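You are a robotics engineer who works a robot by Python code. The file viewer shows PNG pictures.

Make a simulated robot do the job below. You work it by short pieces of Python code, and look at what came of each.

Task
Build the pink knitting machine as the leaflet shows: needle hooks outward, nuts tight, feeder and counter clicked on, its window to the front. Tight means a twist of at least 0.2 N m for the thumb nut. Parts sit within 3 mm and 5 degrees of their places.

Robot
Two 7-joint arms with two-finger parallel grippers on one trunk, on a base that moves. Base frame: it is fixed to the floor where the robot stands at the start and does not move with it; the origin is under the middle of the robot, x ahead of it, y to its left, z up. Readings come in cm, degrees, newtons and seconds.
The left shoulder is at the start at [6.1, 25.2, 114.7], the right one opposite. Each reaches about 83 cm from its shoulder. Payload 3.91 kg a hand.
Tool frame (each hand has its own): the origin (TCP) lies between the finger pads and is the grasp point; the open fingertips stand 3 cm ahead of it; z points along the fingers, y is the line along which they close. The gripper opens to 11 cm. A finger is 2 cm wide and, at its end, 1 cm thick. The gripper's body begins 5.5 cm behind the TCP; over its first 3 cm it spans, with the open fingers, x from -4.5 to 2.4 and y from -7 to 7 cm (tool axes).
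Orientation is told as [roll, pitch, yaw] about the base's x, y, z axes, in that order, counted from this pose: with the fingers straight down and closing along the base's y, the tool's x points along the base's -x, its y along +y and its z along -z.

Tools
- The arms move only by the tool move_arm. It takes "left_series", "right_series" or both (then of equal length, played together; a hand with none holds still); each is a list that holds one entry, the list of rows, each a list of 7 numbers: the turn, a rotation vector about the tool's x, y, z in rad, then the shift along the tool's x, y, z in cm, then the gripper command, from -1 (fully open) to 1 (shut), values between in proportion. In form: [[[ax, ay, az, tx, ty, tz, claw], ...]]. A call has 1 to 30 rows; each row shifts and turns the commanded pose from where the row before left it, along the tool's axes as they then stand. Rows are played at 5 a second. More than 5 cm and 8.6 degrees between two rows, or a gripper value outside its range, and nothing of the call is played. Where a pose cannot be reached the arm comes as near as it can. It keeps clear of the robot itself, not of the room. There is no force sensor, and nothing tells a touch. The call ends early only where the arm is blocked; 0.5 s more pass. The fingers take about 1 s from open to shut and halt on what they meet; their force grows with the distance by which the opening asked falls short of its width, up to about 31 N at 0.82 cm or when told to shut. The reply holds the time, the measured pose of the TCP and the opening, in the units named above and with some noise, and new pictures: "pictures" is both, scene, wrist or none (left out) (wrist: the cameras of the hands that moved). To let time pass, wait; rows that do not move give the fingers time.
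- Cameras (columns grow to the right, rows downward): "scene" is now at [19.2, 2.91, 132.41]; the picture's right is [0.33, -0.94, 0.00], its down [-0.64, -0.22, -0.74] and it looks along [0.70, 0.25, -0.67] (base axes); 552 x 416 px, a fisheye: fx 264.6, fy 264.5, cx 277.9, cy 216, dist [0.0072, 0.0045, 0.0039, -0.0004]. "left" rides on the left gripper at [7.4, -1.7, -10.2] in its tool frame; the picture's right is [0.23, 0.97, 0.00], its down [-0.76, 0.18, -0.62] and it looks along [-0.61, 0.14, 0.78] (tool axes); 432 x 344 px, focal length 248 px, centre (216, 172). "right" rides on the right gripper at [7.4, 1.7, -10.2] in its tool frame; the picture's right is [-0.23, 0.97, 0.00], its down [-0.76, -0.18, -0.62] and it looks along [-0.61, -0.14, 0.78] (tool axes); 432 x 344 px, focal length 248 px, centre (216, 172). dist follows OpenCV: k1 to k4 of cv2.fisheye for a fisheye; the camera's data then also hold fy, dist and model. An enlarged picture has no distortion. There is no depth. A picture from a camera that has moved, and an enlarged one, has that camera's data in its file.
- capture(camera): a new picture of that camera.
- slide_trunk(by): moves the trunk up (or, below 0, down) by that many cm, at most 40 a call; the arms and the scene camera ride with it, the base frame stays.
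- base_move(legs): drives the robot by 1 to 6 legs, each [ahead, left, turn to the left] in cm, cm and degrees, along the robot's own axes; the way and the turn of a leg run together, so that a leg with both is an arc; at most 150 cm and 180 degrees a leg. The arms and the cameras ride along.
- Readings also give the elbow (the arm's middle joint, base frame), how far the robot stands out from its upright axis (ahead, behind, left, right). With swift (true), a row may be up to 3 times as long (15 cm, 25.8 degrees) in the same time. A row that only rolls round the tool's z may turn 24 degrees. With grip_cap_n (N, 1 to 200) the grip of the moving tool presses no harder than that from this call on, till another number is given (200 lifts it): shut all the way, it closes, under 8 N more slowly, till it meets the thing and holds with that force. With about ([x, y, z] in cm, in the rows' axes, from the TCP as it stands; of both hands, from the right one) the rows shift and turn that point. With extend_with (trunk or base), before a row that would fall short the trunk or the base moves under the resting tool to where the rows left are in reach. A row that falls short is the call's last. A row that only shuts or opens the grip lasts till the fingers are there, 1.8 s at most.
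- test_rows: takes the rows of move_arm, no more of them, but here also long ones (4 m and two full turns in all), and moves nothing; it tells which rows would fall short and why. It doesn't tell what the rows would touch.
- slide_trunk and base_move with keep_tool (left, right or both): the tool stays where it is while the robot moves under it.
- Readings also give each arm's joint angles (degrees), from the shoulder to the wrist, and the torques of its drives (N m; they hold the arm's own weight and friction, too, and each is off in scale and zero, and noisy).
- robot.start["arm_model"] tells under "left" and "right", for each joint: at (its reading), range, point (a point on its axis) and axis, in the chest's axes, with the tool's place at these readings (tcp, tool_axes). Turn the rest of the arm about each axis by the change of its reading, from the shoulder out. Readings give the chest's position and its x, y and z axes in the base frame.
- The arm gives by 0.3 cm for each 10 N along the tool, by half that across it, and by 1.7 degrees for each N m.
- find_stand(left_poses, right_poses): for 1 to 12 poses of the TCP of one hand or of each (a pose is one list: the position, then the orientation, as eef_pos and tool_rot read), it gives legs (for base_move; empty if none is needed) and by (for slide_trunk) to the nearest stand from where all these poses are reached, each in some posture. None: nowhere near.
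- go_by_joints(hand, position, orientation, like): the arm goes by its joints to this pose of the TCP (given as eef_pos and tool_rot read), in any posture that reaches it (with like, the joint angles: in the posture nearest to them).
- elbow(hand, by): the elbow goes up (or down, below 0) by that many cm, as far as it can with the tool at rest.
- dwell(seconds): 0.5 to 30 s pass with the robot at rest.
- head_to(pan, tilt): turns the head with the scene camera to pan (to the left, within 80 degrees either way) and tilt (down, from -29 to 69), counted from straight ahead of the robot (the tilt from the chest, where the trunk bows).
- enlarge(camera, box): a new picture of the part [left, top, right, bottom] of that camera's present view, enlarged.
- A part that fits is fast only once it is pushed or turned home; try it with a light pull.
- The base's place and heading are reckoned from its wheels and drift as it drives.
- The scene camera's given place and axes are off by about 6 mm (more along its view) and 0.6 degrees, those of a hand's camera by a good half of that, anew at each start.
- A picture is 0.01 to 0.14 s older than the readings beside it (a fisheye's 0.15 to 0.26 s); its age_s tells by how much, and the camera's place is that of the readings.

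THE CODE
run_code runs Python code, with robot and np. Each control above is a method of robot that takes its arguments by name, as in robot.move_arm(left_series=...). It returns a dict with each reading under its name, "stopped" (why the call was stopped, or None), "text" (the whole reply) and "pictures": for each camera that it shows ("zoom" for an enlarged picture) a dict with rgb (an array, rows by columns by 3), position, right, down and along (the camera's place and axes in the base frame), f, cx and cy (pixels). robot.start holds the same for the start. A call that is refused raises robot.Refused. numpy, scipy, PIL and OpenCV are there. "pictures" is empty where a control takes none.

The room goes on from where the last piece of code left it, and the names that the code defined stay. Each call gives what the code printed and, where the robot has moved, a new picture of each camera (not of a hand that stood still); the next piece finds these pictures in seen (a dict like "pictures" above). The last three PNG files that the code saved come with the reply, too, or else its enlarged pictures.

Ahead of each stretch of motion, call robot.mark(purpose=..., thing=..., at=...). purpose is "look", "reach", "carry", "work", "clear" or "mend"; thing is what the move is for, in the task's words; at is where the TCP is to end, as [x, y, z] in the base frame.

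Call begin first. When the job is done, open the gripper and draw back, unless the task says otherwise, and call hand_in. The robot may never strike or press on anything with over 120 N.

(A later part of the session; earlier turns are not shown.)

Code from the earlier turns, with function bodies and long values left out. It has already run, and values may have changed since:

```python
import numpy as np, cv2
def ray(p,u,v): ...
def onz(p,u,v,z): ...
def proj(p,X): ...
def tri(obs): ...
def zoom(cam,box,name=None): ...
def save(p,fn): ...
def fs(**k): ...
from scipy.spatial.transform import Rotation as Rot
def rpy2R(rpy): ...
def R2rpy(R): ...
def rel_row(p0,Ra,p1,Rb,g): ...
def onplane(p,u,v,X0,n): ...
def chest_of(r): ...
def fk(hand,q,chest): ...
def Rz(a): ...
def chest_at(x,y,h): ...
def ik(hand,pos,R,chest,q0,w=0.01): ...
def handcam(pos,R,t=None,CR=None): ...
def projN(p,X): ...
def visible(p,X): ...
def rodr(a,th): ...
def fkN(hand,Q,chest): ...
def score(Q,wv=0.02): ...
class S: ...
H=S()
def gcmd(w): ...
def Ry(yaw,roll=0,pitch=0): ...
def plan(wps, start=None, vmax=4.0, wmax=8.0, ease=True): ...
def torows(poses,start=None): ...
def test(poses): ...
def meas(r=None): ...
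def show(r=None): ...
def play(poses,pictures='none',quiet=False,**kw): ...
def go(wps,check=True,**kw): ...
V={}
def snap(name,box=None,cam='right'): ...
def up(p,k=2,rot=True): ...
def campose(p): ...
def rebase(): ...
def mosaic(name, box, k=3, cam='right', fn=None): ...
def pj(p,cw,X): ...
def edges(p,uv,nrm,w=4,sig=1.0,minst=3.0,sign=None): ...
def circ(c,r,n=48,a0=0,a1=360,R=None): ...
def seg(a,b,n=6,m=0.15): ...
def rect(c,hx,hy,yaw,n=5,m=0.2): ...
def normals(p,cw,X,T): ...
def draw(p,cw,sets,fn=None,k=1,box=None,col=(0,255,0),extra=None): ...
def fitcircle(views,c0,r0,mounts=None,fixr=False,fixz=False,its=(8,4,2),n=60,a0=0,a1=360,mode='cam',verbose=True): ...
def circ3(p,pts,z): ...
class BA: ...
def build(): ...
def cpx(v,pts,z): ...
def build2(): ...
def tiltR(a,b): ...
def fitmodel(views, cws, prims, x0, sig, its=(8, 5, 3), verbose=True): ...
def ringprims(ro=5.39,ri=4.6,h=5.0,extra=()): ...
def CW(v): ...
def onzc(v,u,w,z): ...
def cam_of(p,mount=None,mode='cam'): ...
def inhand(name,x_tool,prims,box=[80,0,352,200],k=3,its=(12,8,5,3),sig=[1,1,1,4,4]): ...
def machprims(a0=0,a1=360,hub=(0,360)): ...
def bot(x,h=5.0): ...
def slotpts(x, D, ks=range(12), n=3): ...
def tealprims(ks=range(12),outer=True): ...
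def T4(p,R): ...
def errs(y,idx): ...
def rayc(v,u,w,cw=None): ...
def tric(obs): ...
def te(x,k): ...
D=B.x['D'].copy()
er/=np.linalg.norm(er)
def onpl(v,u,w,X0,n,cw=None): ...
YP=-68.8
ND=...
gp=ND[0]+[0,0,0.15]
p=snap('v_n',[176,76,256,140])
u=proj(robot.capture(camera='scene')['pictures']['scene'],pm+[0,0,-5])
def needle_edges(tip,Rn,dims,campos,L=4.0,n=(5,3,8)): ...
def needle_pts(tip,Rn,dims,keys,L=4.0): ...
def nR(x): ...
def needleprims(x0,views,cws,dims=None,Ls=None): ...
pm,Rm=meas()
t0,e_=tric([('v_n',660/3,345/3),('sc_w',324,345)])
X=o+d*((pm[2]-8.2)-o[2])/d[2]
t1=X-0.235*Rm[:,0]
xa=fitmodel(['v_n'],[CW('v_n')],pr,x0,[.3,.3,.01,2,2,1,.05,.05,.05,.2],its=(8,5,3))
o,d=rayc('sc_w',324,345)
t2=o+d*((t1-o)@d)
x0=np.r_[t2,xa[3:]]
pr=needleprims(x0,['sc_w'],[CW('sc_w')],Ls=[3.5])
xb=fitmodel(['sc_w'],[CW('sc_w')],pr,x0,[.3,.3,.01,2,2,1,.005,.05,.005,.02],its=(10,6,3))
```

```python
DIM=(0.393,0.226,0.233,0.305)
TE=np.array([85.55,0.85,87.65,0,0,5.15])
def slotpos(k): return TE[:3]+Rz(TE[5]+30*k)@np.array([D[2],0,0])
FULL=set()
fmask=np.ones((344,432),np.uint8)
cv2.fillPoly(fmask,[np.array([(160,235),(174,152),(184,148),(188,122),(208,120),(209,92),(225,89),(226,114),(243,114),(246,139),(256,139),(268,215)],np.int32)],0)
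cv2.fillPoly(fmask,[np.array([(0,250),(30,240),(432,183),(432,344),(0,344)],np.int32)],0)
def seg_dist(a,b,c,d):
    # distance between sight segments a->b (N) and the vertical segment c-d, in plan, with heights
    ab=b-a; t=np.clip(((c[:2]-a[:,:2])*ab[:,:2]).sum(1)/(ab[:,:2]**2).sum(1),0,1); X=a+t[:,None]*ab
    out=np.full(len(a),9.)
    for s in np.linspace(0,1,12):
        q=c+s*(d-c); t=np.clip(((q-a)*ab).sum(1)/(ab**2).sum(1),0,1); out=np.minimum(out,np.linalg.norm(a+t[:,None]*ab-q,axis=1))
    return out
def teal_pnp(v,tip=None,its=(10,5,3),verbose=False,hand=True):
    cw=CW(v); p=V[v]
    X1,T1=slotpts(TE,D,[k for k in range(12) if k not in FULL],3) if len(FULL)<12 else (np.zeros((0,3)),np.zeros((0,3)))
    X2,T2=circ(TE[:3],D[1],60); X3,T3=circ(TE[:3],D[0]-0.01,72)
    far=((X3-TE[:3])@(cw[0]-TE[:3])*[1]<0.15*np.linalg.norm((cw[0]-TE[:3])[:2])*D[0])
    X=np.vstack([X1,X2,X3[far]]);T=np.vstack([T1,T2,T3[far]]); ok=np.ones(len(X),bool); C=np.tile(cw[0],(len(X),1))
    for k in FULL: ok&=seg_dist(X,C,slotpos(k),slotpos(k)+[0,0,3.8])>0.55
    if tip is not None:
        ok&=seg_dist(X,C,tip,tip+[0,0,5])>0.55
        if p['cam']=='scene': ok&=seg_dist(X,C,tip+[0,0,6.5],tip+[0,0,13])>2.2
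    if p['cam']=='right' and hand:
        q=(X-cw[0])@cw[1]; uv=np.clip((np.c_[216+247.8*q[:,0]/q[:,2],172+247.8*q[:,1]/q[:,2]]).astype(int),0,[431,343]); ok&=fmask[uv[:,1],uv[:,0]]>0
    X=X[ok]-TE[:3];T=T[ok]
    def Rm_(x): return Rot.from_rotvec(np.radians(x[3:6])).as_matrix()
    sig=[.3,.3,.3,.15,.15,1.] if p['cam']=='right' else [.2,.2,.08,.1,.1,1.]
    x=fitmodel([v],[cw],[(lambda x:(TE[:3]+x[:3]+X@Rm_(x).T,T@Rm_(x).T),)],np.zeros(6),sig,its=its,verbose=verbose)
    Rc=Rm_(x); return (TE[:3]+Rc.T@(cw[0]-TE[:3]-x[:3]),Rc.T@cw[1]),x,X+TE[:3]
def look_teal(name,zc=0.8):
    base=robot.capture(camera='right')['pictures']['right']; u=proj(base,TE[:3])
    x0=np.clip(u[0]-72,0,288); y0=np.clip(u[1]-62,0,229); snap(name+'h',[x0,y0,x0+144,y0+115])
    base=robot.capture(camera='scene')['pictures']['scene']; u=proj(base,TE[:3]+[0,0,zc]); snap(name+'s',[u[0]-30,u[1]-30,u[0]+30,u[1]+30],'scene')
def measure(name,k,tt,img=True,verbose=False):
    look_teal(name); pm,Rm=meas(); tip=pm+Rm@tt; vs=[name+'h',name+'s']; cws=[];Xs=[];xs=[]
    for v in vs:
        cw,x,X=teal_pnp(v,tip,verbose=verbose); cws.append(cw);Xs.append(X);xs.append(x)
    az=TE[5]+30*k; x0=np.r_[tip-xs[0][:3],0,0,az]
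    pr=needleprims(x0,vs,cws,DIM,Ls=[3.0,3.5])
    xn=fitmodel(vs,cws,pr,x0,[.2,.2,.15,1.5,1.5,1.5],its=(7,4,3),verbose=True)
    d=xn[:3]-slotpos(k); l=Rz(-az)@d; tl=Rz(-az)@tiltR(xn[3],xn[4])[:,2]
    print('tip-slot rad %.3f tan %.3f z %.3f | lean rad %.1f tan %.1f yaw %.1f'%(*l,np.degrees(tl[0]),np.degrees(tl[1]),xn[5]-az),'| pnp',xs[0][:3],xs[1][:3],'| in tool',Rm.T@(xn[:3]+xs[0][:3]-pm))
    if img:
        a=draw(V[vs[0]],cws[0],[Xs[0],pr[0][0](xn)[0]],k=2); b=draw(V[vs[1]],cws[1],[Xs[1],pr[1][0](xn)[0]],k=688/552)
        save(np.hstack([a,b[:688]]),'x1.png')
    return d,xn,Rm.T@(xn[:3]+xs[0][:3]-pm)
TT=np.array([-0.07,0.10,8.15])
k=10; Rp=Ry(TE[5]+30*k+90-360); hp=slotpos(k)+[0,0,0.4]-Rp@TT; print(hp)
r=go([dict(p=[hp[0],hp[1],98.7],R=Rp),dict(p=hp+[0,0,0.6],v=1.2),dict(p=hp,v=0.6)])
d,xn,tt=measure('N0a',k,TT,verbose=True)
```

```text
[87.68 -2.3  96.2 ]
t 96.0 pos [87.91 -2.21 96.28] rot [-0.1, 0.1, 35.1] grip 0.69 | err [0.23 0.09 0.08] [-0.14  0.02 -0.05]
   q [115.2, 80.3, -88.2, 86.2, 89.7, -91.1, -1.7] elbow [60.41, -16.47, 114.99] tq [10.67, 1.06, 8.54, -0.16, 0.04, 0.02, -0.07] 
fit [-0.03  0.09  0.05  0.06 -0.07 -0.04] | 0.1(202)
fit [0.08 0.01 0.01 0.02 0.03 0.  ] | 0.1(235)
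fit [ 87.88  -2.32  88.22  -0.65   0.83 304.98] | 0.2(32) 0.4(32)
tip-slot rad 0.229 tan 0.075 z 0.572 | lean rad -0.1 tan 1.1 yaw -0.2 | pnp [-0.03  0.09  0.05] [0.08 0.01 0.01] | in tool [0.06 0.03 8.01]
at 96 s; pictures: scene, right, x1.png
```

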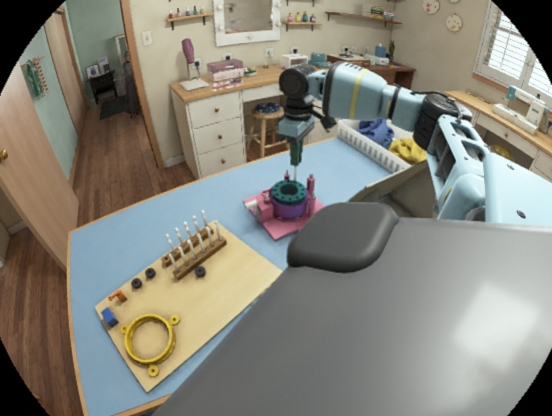

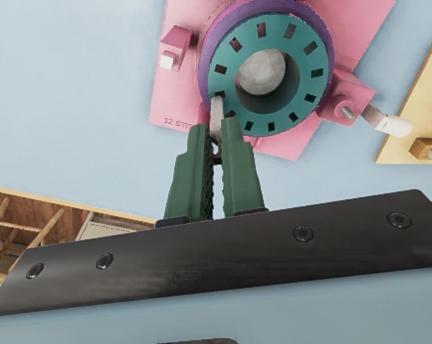

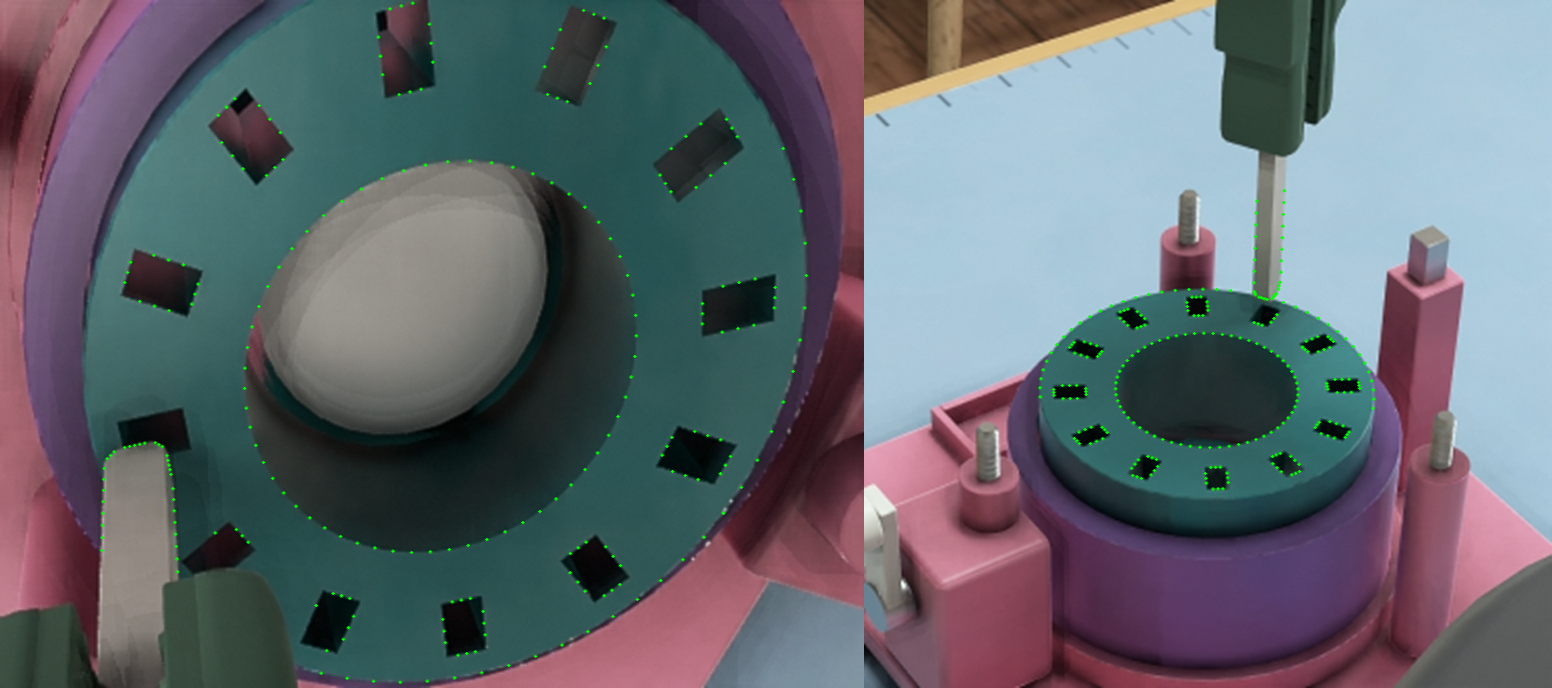

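```python
m0=meas()[0]
r=go([dict(p=H.pos-[d[0],d[1],0.35],t=1)])
print('asked',-d[:2],'read',meas()[0]-m0)
d2,xn,tt=measure('N0b',k,tt)
print('moved',d2-d)
```

```text
t 96.7 pos [87.48 -2.16 95.77] rot [0.0, 0.1, 35.1] grip 0.69 | err [-0.01 -0.   -0.08] [-0.06  0.08 -0.05]
   q [114.7, 80.7, -88.4, 87.1, 89.7, -90.5, -1.1] elbow [60.49, -16.74, 114.61] tq [10.92, -0.03, 8.5, -0.96, -0.01, -0.12, -0.05] 
asked [-0.19  0.14] read [-0.43  0.05 -0.51]
fit [ 87.64  -2.22  87.52  -0.12  -0.87 305.13] | 0.6(32) 0.5(32)
tip-slot rad 0.008 tan -0.062 z -0.132 | lean rad -0.6 tan -0.6 yaw -0.0 | pnp [-0.1   0.1   0.02] [0.09 0.02 0.01] | in tool [-0.09  0.    8.23]
moved [-0.24  0.1  -0.7 ]
at 97 s; pictures: scene, right, x1.png
```

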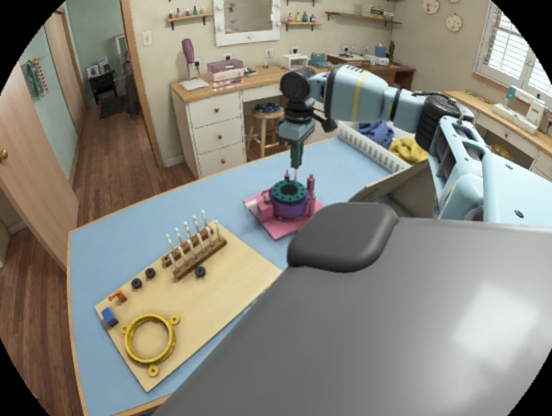

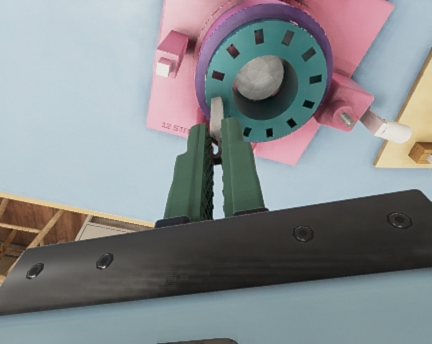

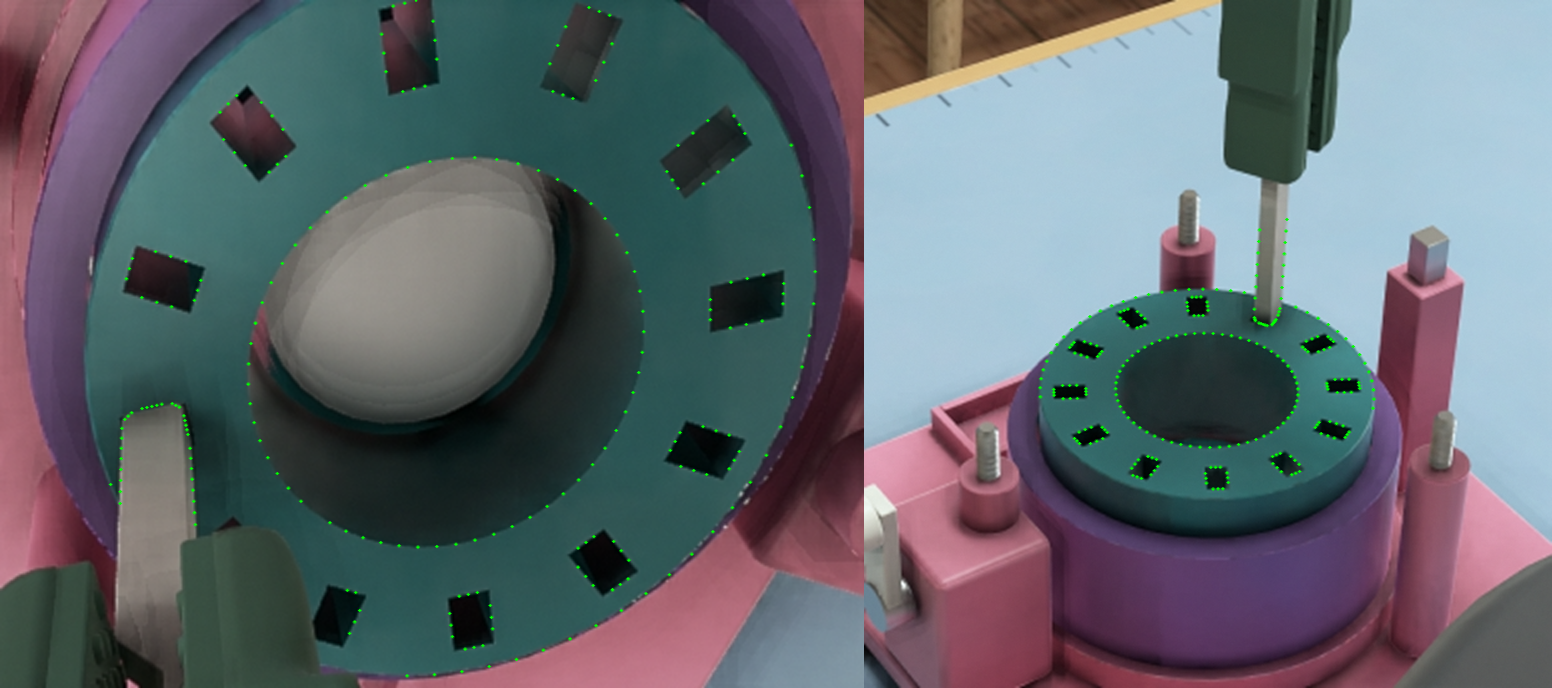

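```python
r=go([dict(p=H.pos-[0,0,0.6],t=2)])
look_teal('N0c'); save(np.hstack([up(V['N0ch'],2,False),cv2.resize(V['N0cs']['rgb'],(688,688))]),'x1.png')
```

```text
t 97.5 pos [87.65 -2.17 95.4 ] rot [0.0, 0.1, 35.1] grip 0.69 | err [ 0.16 -0.01  0.15] [-0.06  0.08 -0.05]
   q [114.0, 80.7, -88.6, 86.9, 89.7, -89.6, -1.3] elbow [60.39, -17.1, 114.56] tq [10.53, 1.21, 8.78, -0.59, -0.14, 0.07, 0.05]
at 97 s; pictures: scene, right, x1.png
```

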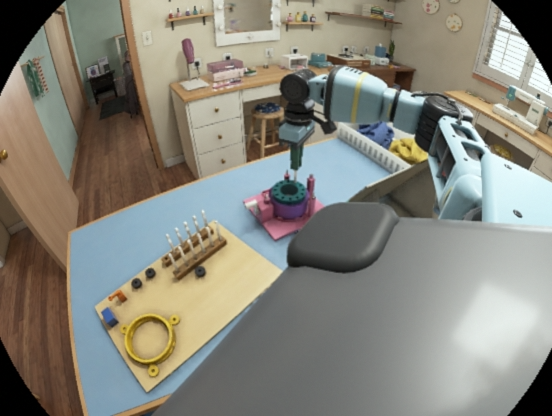

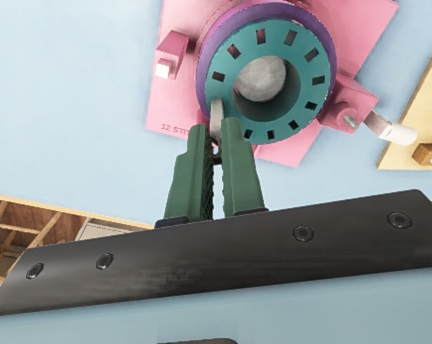

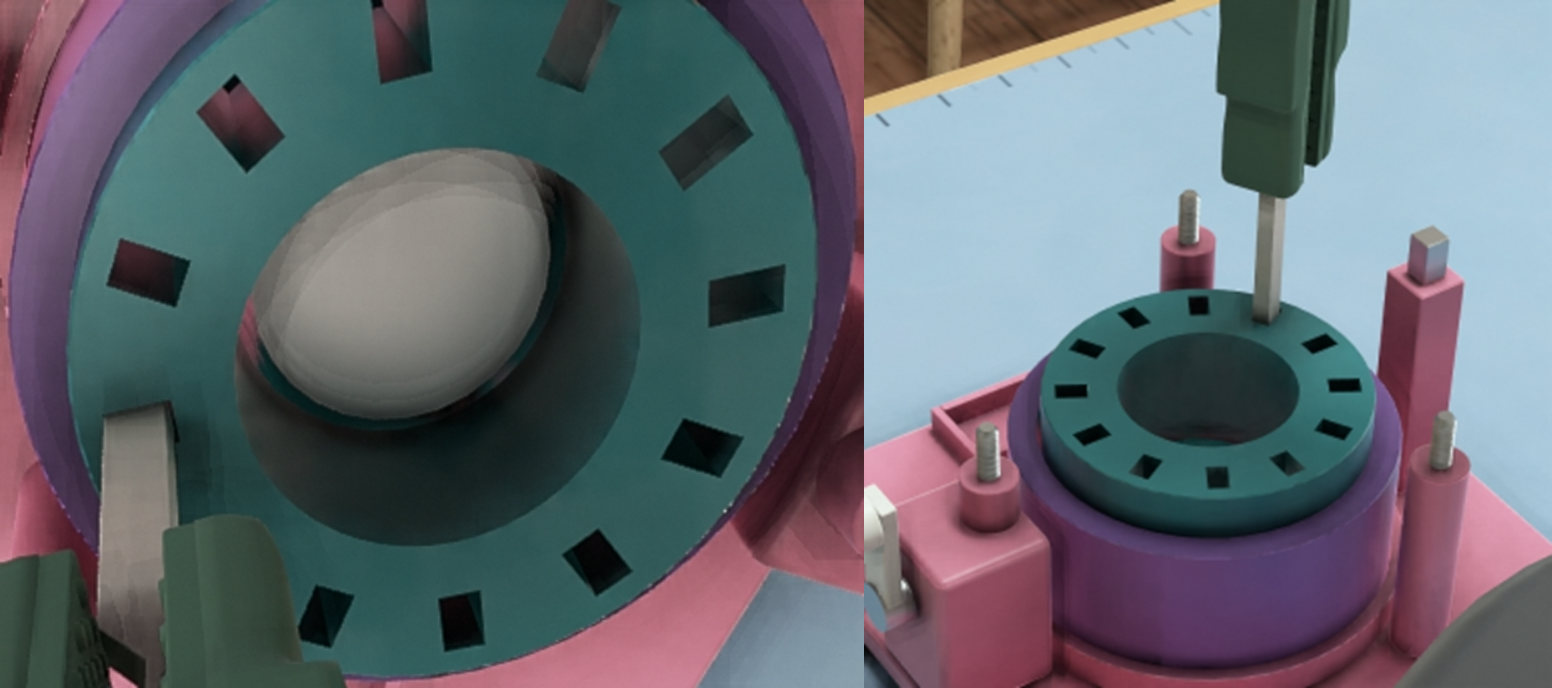

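```python
base_xy=H.pos[:2].copy()
r=go([dict(p=[*base_xy,92.0],v=1.0)])
for z in (91.6,91.2,90.9):
    if meas()[0][2]-H.pos[2]>0.28: break
    r=go([dict(p=[*base_xy,z],t=1)])
look_teal('N0d'); save(np.hstack([up(V['N0dh'],2,False),cv2.resize(V['N0ds']['rgb'],(688,688))]),'x1.png')
```

```text
t 98.7 pos [87.46 -2.12 92.03] rot [0.0, 0.1, 35.1] grip 0.69 | err [-0.03  0.04  0.03] [-0.06  0.08 -0.05]
   q [110.3, 80.5, -89.7, 86.6, 89.3, -84.8, -1.3] elbow [60.53, -16.87, 113.77] tq [10.96, 1.79, 8.56, -0.33, -0.07, 0.01, -0.02] 
t 99.2 pos [87.46 -2.07 92.03] rot [-0.3, 0.0, 34.9] grip 0.69 | err [-0.03  0.09  0.43] [-0.25 -0.17 -0.25]
   q [110.1, 80.2, -89.6, 86.5, 89.1, -84.8, -1.2] elbow [60.46, -16.72, 113.91] tq [8.66, 0.37, 6.24, -0.15, 0.14, 0.28, -0.02]
at 99 s; pictures: scene, right, x1.png
```

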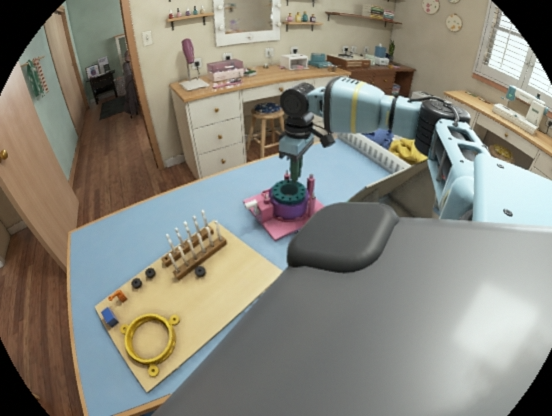

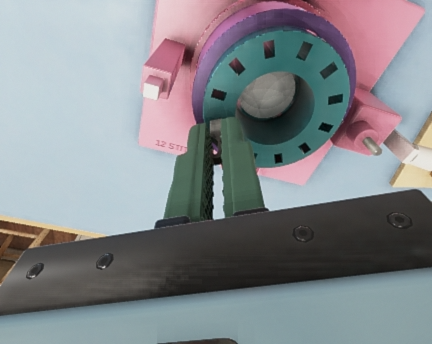

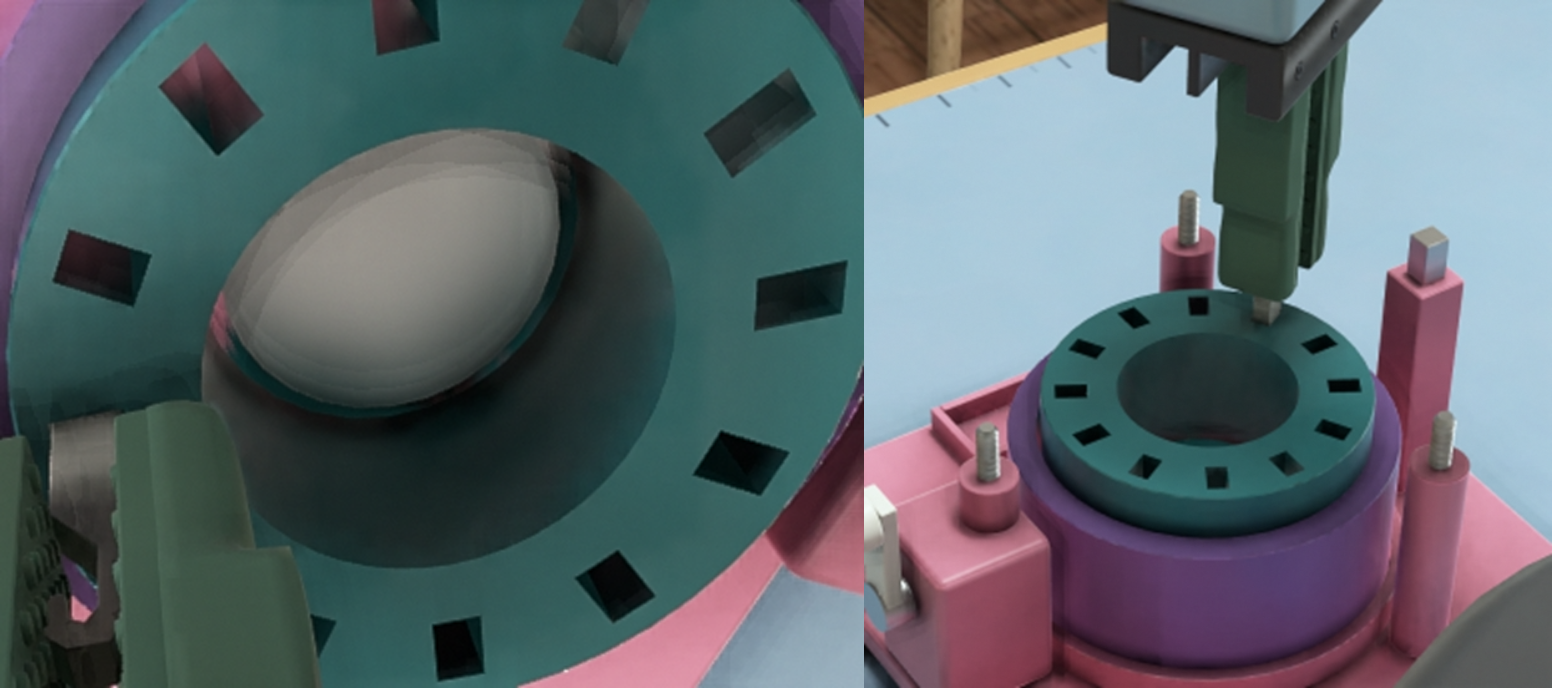

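```python
ZT=100.9
def release(n):
    robot.mark(purpose='clear',thing='needle %d'%n,at=[float(H.pos[0]),float(H.pos[1]),96.0])
    p=H.pos.copy(); p[2]=max(p[2],meas()[0][2]-0.05)
    play([(p,H.R,gcmd(0.9)),(p,H.R,gcmd(1.7))],quiet=True)
def fetch(i,n):
    p=H.pos.copy(); gp=ND[i]+[0,0,0.15]
    robot.mark(purpose='reach',thing='needle %d'%n,at=[float(v) for v in gp])
    u=(gp-p)*[1,1,0]; u/=np.linalg.norm(u)
    yaw0=R2rpy(H.R)[2]
    r=go([dict(p=[p[0],p[1],95.4],v=2.0),dict(p=np.r_[p[:2]+1.5*u[:2],96.6],v=2.5,g=gcmd(2.1)),dict(p=gp-1.0*u+[0,0,5.6],R=Ry(YP)),dict(p=gp+[0,0,4.4],v=1.6),dict(p=gp,g=gcmd(1.8),v=1.5)])
    r=play([(H.pos,H.R,1.0)],quiet=True)
    if not 0.55<r['right_grip_width']<0.85: raise RuntimeError('grip %s'%r['right_grip_width'])
    return meas()
def handyaw(i,k):
    az=TE[5]+30*k; y=az+90 if i<6 else az-90
    return (y+130)%360-130
def bring(i,k,n,tt,zh=0.5):
    gp=H.pos.copy(); Rp=Ry(handyaw(i,k)); hp=slotpos(k)+[0,0,zh]-Rp@tt
    robot.mark(purpose='carry',thing='needle %d'%n,at=[float(hp[0]),float(hp[1]),92.0])
    u=(hp-gp)*[1,1,0]; u/=np.linalg.norm(u)
    return go([dict(p=gp+[0,0,2.2],v=1.3),dict(p=gp+[0,0,8.8],v=3.5),dict(p=np.r_[gp[:2]+2.5*u[:2],ZT+0.3],v=3.5),dict(p=np.r_[hp[:2]-0.8*u[:2],ZT+0.3],R=Rp),dict(p=[hp[0],hp[1],ZT-0.5],v=1.3),dict(p=hp+[0,0,0.8],v=1.6),dict(p=hp,v=0.6)])
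release(1); FULL.add(10)
G=fetch(1,2); print('grasp',G[0]-ND[1])
TT=np.array([-0.0,0.06,8.08])
k=9; bring(1,k,2,TT)
d,xn,tt=measure('N1a',k,TT)
```

```text
t 104.9 pos [82.73 33.58 89.18] rot [-0.1, 0.0, -69.0] grip 1.83 | err [ 0.07  0.01 -0.17] [-0.04  0.09 -0.2 ]
   q [110.7, 37.4, -93.0, 83.0, 86.7, -83.6, 142.5] elbow [71.13, 5.22, 111.95] tq [19.09, 0.99, 8.55, -0.58, 0.01, -0.07, -0.03] 
grasp [ 0.05 -0.   -0.01]
t 110.0 pos [85.92 -2.65 96.25] rot [-0.3, 0.1, 5.4] grip 0.73 | err [0.03 0.25 0.02] [-0.31  0.07  0.25]
   q [115.9, 83.5, -89.1, 90.8, 89.9, -91.2, 29.6] elbow [58.92, -17.74, 114.85] tq [9.84, 0.47, 9.02, -0.73, -0.03, -0.05, -0.07] 
fit [ 86.    -2.86  88.16  -0.36  -0.04 275.76] | 0.2(32) 0.2(32)
tip-slot rad 0.026 tan 0.115 z 0.512 | lean rad -0.4 tan -0.0 yaw 0.6 | pnp [-0.07  0.13  0.06] [ 0.08 -0.02  0.02] | in tool [-0.01 -0.04  8.03]
at 110 s; pictures: scene, right, x1.png
```

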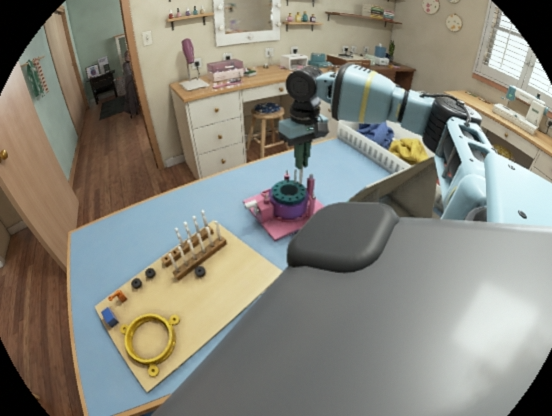

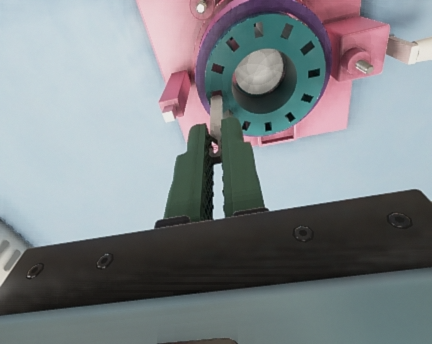

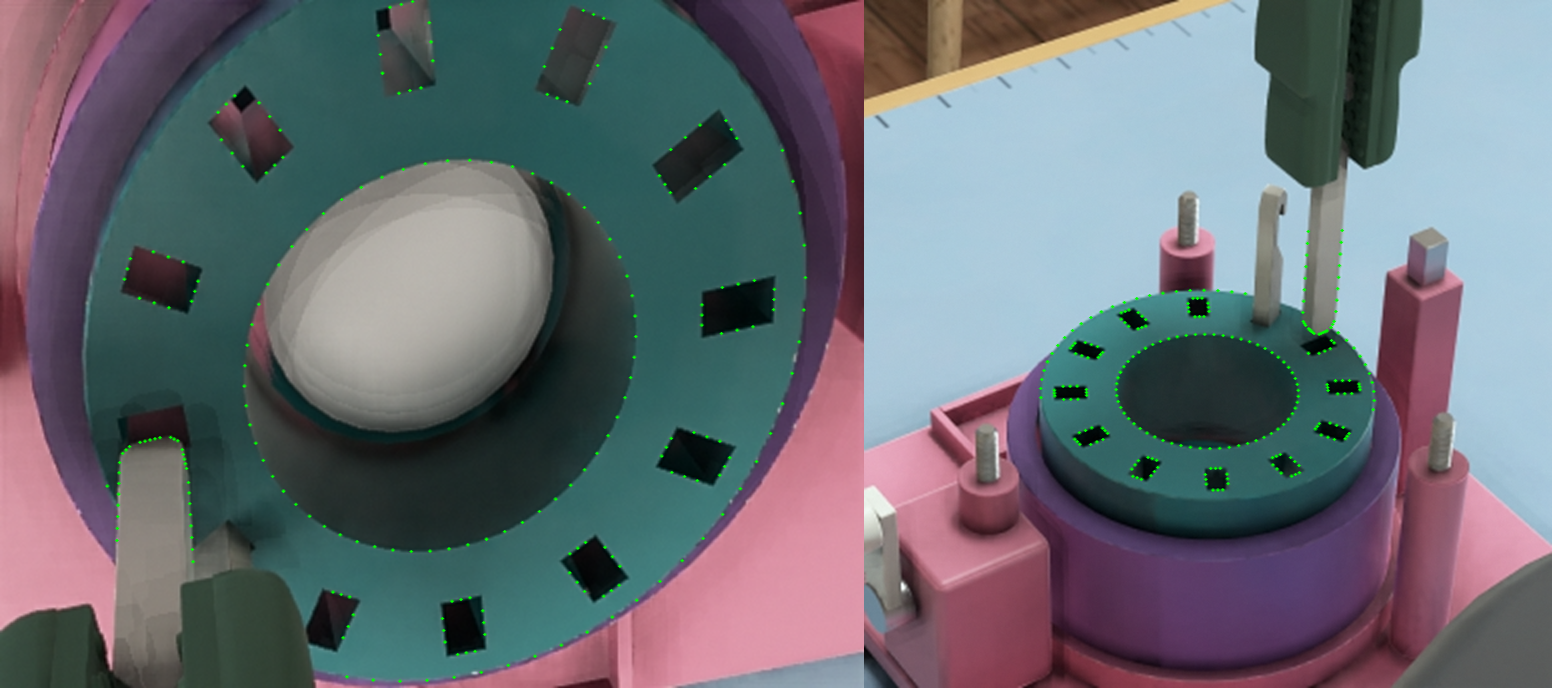

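```python
NS=S()
def measure(name,k,tt,img=True):
    look_teal(name); pm,Rm=meas(); tip=pm+Rm@tt; vs=[name+'h',name+'s']; cws=[];Xs=[];xs=[]
    for v in vs:
        cw,x,X=teal_pnp(v,tip); cws.append(cw);Xs.append(X);xs.append(x)
    az=TE[5]+30*k; x0=np.r_[tip-xs[0][:3],0,0,az]
    pr=needleprims(x0,vs,cws,DIM,Ls=[3.0,3.5])
    xn=fitmodel(vs,cws,pr,x0,[.2,.2,.15,1.5,1.5,1.5],its=(7,4,3),verbose=True)
    d=xn[:3]-slotpos(k); l=Rz(-az)@d; tl=Rz(-az)@tiltR(xn[3],xn[4])[:,2]
    NS.cam=cws[0][1].T@(xn[:3]-cws[0][0]); NS.tt=Rm.T@(xn[:3]+xs[0][:3]-pm); NS.pnp=xs
    print('tip-slot rad %.3f tan %.3f z %.3f | lean rad %.1f tan %.1f yaw %.1f'%(*l,np.degrees(tl[0]),np.degrees(tl[1]),xn[5]-az),'| pnp',xs[0][:3],xs[1],'| in tool',NS.tt,'cam',NS.cam)
    if img:
        a=draw(V[vs[0]],cws[0],[Xs[0],pr[0][0](xn)[0]],k=2); b=draw(V[vs[1]],cws[1],[Xs[1],pr[1][0](xn)[0]],k=688/552)
        save(np.hstack([a,b[:688]]),'x1.png')
    return d
def track(name,k,img=False):
    look_teal(name); pm,Rm=meas(); cw,x,X=teal_pnp(name+'h',pm+Rm@NS.tt)
    d=cw[0]+cw[1]@NS.cam-slotpos(k); l=Rz(-TE[5]-30*k)@d
    print('  track rad %.3f tan %.3f z %.3f'%tuple(l),'d',d,'err',pm-H.pos,'pnp',x[:3],'q',H.last['right_joint angles'][:4])
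    if img: save(np.hstack([up(V[name+'h'],2,False),cv2.resize(V[name+'s']['rgb'],(688,688))]),'x2.png')
    return d
d=measure('N1a',k,TT,img=False); track('N1a',k)
r=play([(H.pos-[d[0],d[1],0.1],H.R,H.g)],quiet=True); d=track('N1b',k)
```

```text
fit [ 86.    -2.86  88.16  -0.36  -0.02 275.75] | 0.2(32) 0.1(32)
tip-slot rad 0.026 tan 0.114 z 0.514 | lean rad -0.4 tan 0.0 yaw 0.6 | pnp [-0.07  0.13  0.06] [ 0.08 -0.02  0.02  0.01  0.02 -0.23] | in tool [-0.01 -0.04  8.03] cam [ 0.04 -5.67 19.08]
  track rad 0.026 tan 0.114 z 0.514 d [ 0.12 -0.02  0.51] err [0.03 0.25 0.02] pnp [-0.07  0.13  0.06] q [115.9, 83.5, -89.1, 90.8]
  track rad 0.044 tan 0.016 z 0.409 d [ 0.02 -0.04  0.41] err [0.18 0.13 0.19] pnp [-0.    0.05  0.11] q [115.8, 83.7, -89.2, 91.1]
at 111 s; pictures: scene, 386_zoom.png, 389_zoom.png, 391_zoom.png
```

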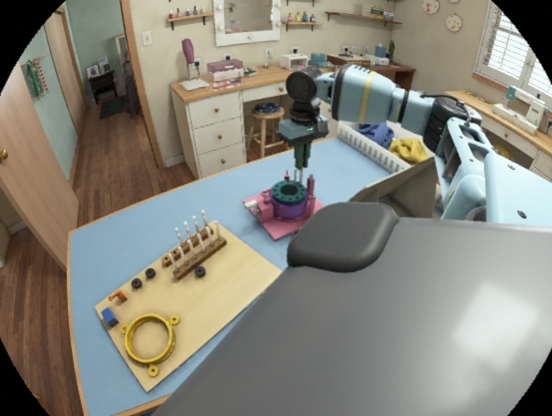

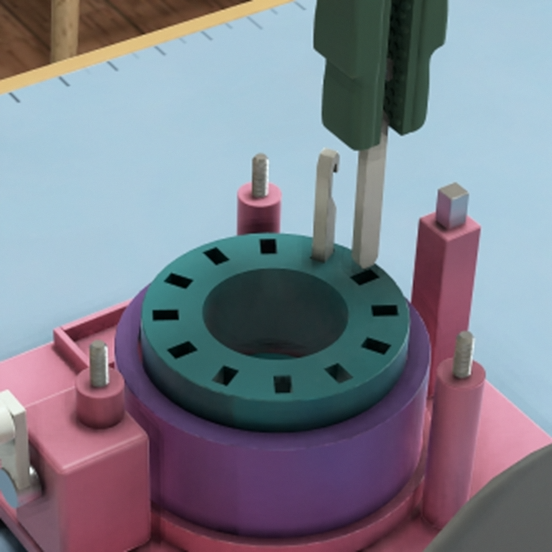

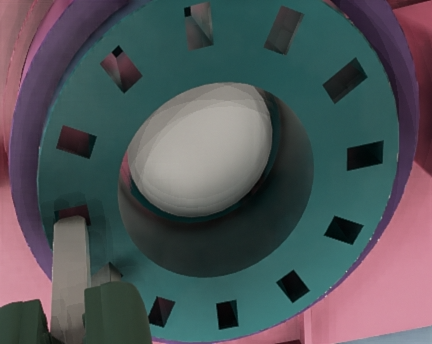

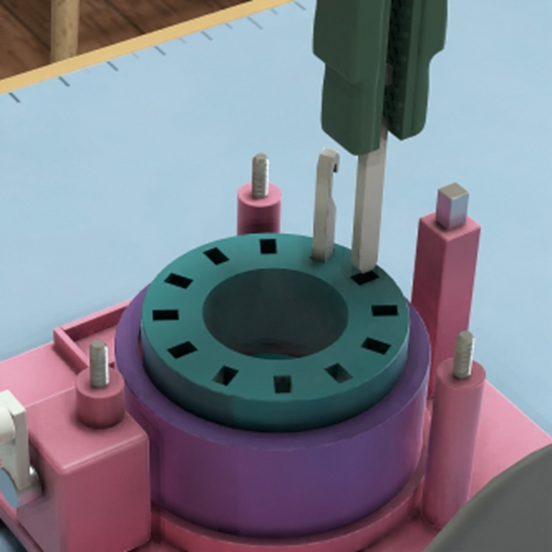

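```python
def enter(name,k,d):
    # from the hover: correct, then go 0.4 cm into the slot; returns the tracked offset
    p=H.pos-[d[0],d[1],0]
    play([(p-[0,0,0.08],H.R,H.g),(p-[0,0,d[2]*0.6],H.R,H.g),(p-[0,0,d[2]+0.1],H.R,H.g),(p-[0,0,d[2]+0.42],H.R,H.g)],quiet=True)
    return track(name,k)
def home(name,k,d,zt=-3.82):
    p=H.pos.copy(); zf=p[2]-(d[2]-zt)
    go([dict(p=[p[0],p[1],zf+0.5],v=1.1),dict(p=[p[0],p[1],zf],v=0.5)],check=False,quiet=True)
    return track(name,k,img=True)
d=enter('N1c',k,d)
if d[2]<-0.25: d=home('N1d',k,d)
```

```text
track rad 0.038 tan -0.096 z -0.384 d [-0.09 -0.05 -0.38] err [0.06 0.08 0.15] pnp [-0.1   0.08 -0.  ] q [114.7, 84.0, -89.5, 91.4]
  track rad 0.038 tan -0.030 z -3.810 d [-0.03 -0.04 -3.81] err [0.1  0.01 0.05] pnp [-0.11  0.03  0.02] q [110.8, 83.4, -90.9, 90.4]
at 113 s; pictures: scene, right, x2.png
```

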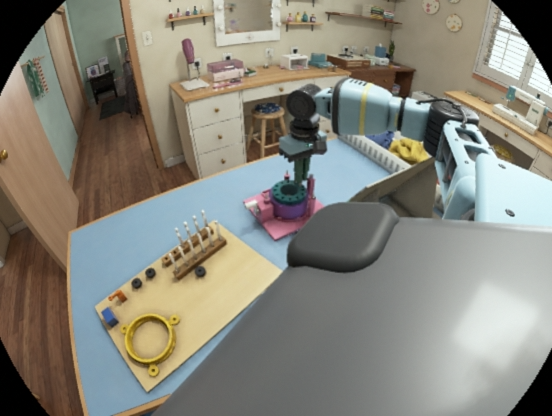

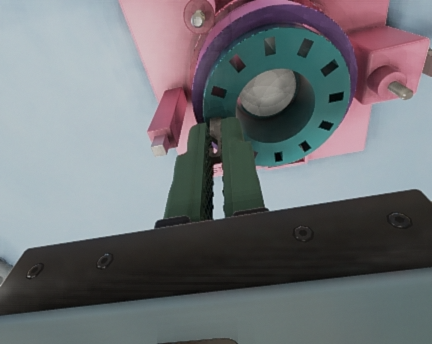

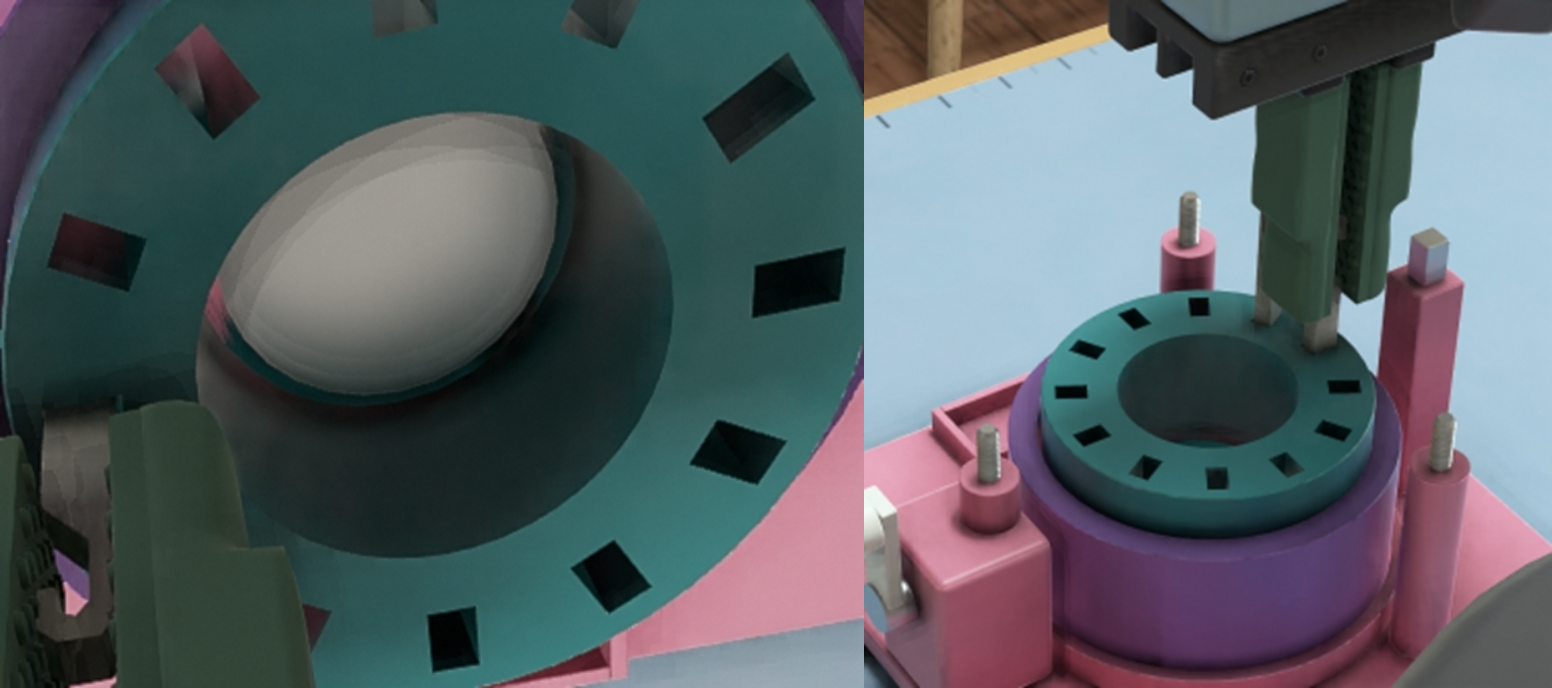

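```python
BIAS=np.array([-0.1,0.04,0]); REC=[]
_slotpos=slotpos
def bring(i,k,n,tt,zh=0.5):
    gp=H.pos.copy(); Rp=Ry(handyaw(i,k)); hp=slotpos(k)+[0,0,zh]-Rp@tt+BIAS
    robot.mark(purpose='carry',thing='needle %d'%n,at=[float(hp[0]),float(hp[1]),92.0])
    u=(hp-gp)*[1,1,0]; u/=np.linalg.norm(u)
    return go([dict(p=gp+[0,0,2.2],v=1.3),dict(p=gp+[0,0,8.8],v=3.5),dict(p=np.r_[gp[:2]+2.5*u[:2],ZT+0.3],v=3.5),dict(p=np.r_[hp[:2]-0.8*u[:2],ZT+0.3],R=Rp),dict(p=[hp[0],hp[1],ZT-0.5],v=1.3),dict(p=hp+[0,0,0.8],v=1.6),dict(p=hp,v=0.6)])
def nxt(i,k,kprev):
    release(i); FULL.add(kprev)
    fetch(i,i+1); bring(i,k,i+1,TT)
    d=measure('N%da'%i,k,TT); REC.append((i,k,d.copy(),BIAS.copy())); return d
TT=np.array([0.0,0.04,8.08])
k=8; d=nxt(2,8,9)
```

```text
t 117.6 pos [83.65 31.21 89.3 ] rot [-0.2, 0.0, -69.1] grip 1.83 | err [ 0.04  0.07 -0.05] [-0.07  0.19 -0.3 ]
   q [110.3, 40.6, -92.4, 83.9, 86.6, -83.8, 140.1] elbow [70.81, 3.82, 111.91] tq [19.03, 0.99, 8.47, 0.32, 0.1, -0.11, 0.01] 
t 122.2 pos [84.09 -2.56 96.21] rot [0.0, 0.0, -24.9] grip 0.72 | err [ 0.21 -0.05 -0.02] [ 0.    0.   -0.05]
   q [115.0, 86.3, -87.8, 96.4, 90.0, -91.2, 62.7] elbow [58.02, -18.98, 114.39] tq [9.13, -0.39, 8.97, -0.78, 0.03, -0.16, -0.04] 
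fit [ 84.09  -2.52  87.89  -0.33   0.02 245.84] | 0.2(32) 0.2(32)
tip-slot rad -0.039 tan 0.090 z 0.236 | lean rad -0.3 tan -0.1 yaw 0.7 | pnp [ 0.03 -0.08  0.06] [ 0.11 -0.04  0.    0.03  0.02 -0.25] | in tool [-0.04 -0.02  8.26] cam [ 0.06 -5.65 19.27]
at 122 s; pictures: scene, right, x1.png
```

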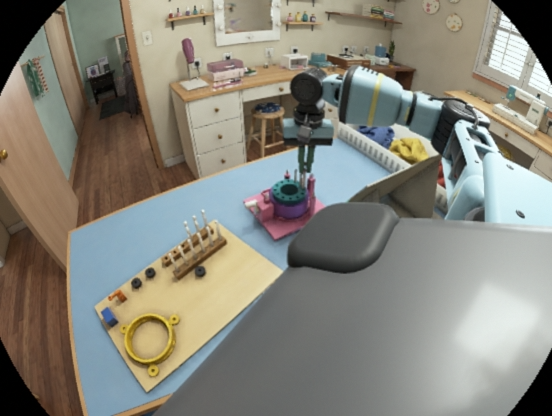

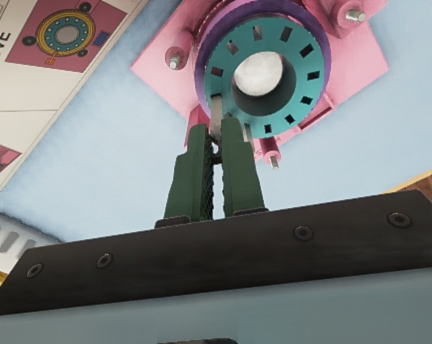

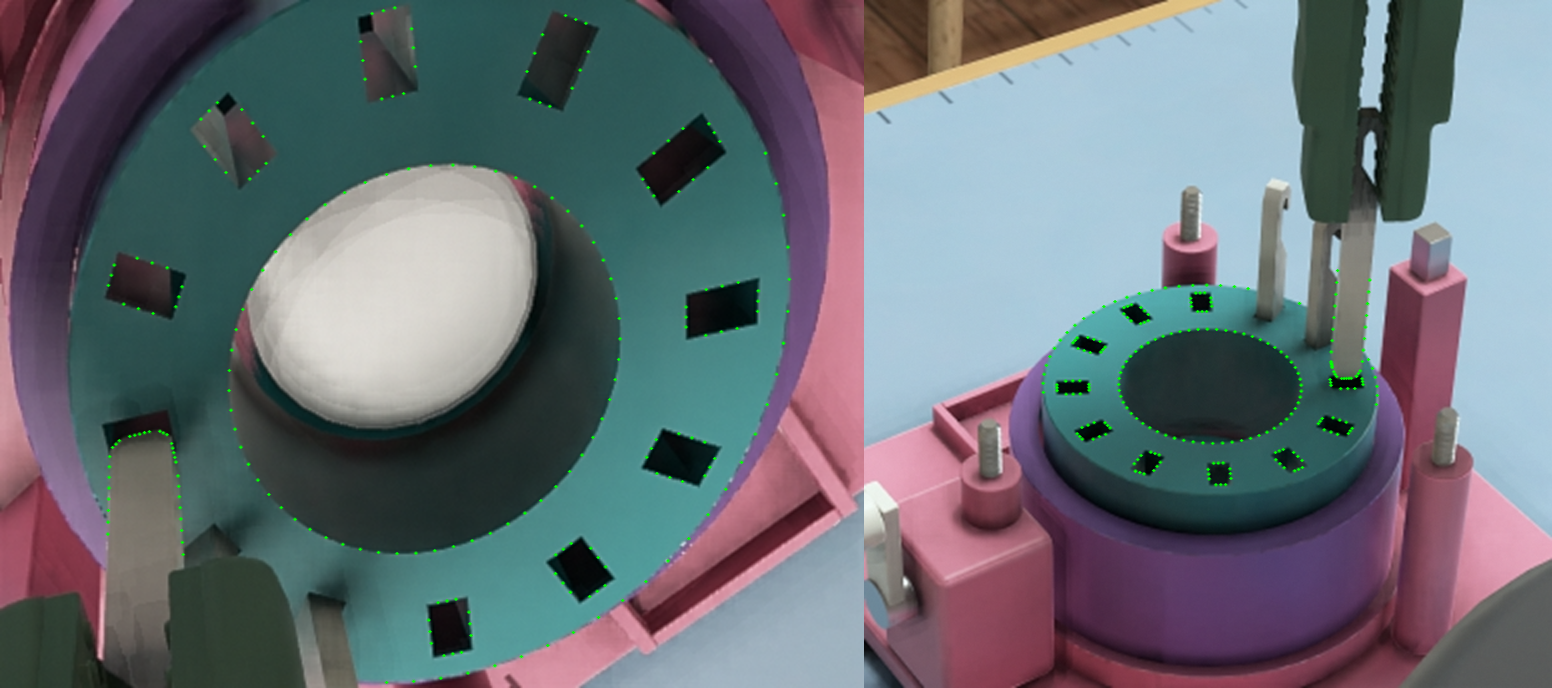

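```python
def enter(name,k,d,gain=0.85):
    p=H.pos-gain*np.array([d[0],d[1],0]); zs=[0.0 if d[2]<0.35 else 0.08,max(d[2]-0.15,0.05),d[2]+0.1,d[2]+0.42]
    play([(p-[0,0,z],H.R,H.g) for z in zs],quiet=True)
    return track(name,k)
d=enter('N2c',k,d)
if d[2]<-0.25: d=home('N2d',k,d)
else: track('N2e',k,img=True)
```

```text
track rad 0.047 tan 0.008 z -0.316 d [-0.01 -0.05 -0.32] err [ 0.07  0.03 -0.02] pnp [-0.    0.09  0.01] q [114.3, 86.6, -88.1, 96.7]
  track rad -0.019 tan 0.015 z -3.900 d [ 0.02  0.01 -3.9 ] err [ 0.18  0.01 -0.08] pnp [ 0.   -0.05  0.06] q [110.3, 86.1, -89.9, 96.2]
at 125 s; pictures: scene, right, x2.png
```

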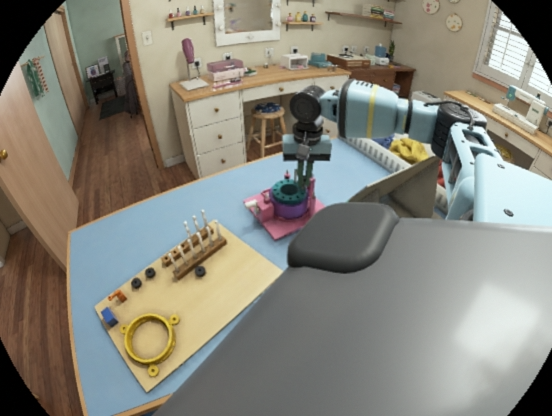

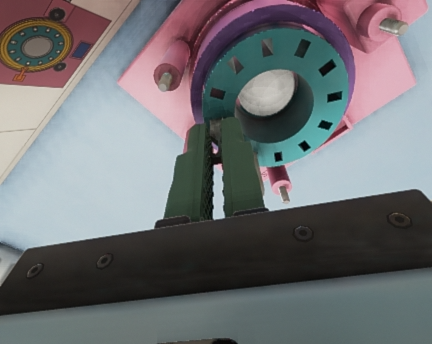

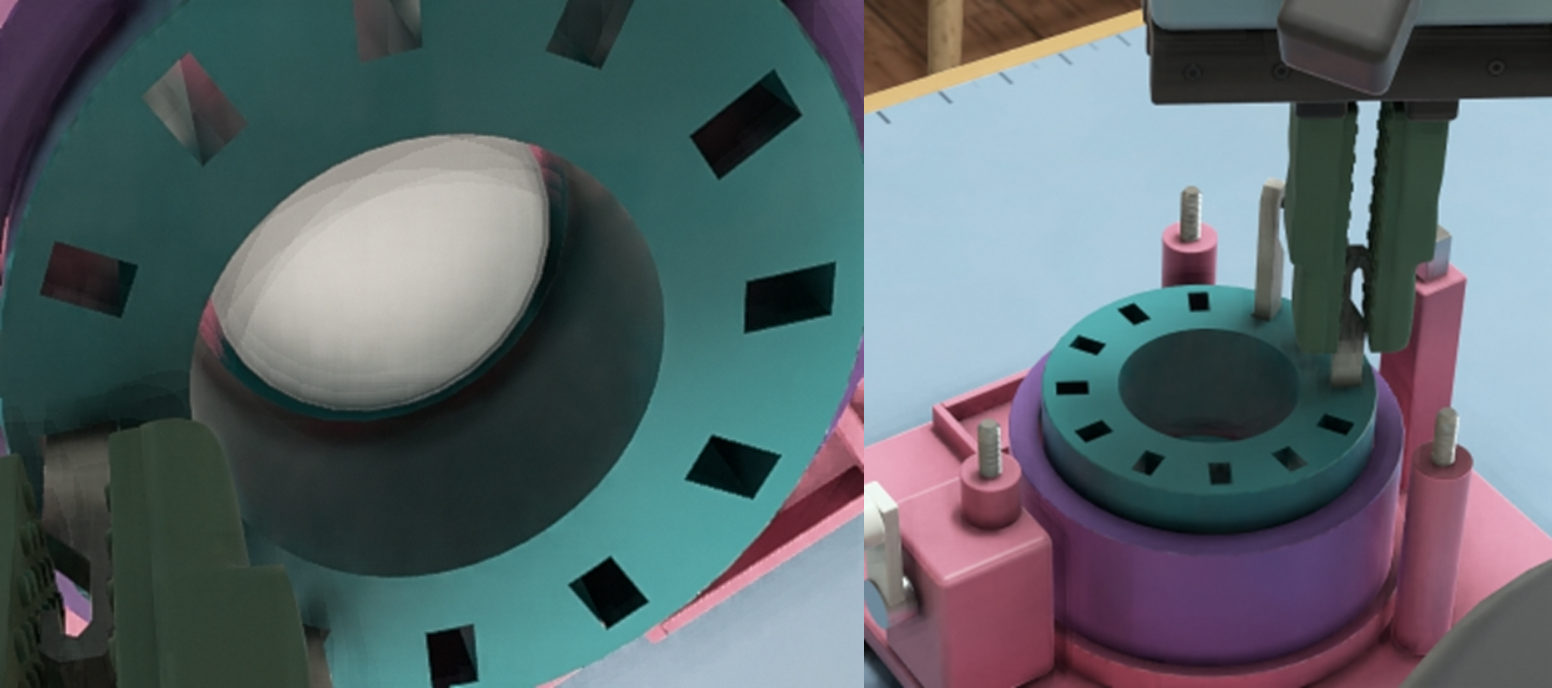

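```python
F0=set(FULL); FULL.clear()
v='N0ah'; pm,Rm=V[v]['tcp']; cwa,x,X=teal_pnp(v,pm+Rm@TT); tipc=cwa[1].T@(np.array([87.88,-2.32,88.22])-cwa[0]); print(tipc)
for v in ('N0bh','N0ch','N0dh'):
    pm,Rm=V[v]['tcp']; cw,x,X=teal_pnp(v,pm+Rm@TT); print(v,cw[0]+cw[1]@tipc-slotpos(10))
FULL.update(F0); print(H.last['right_joint torques'])
```

```text
[ 0.08 -5.59 19.05]
N0bh [-0.16 -0.08  0.08]
N0ch [-0.06 -0.06 -0.44]
N0dh [-0.11 -0.07 -3.72]
[9.22, 2.03, 8.4, -0.34, -0.05, 0.0, 0.01]
at 125 s; pictures: none, as the robot has not moved
```

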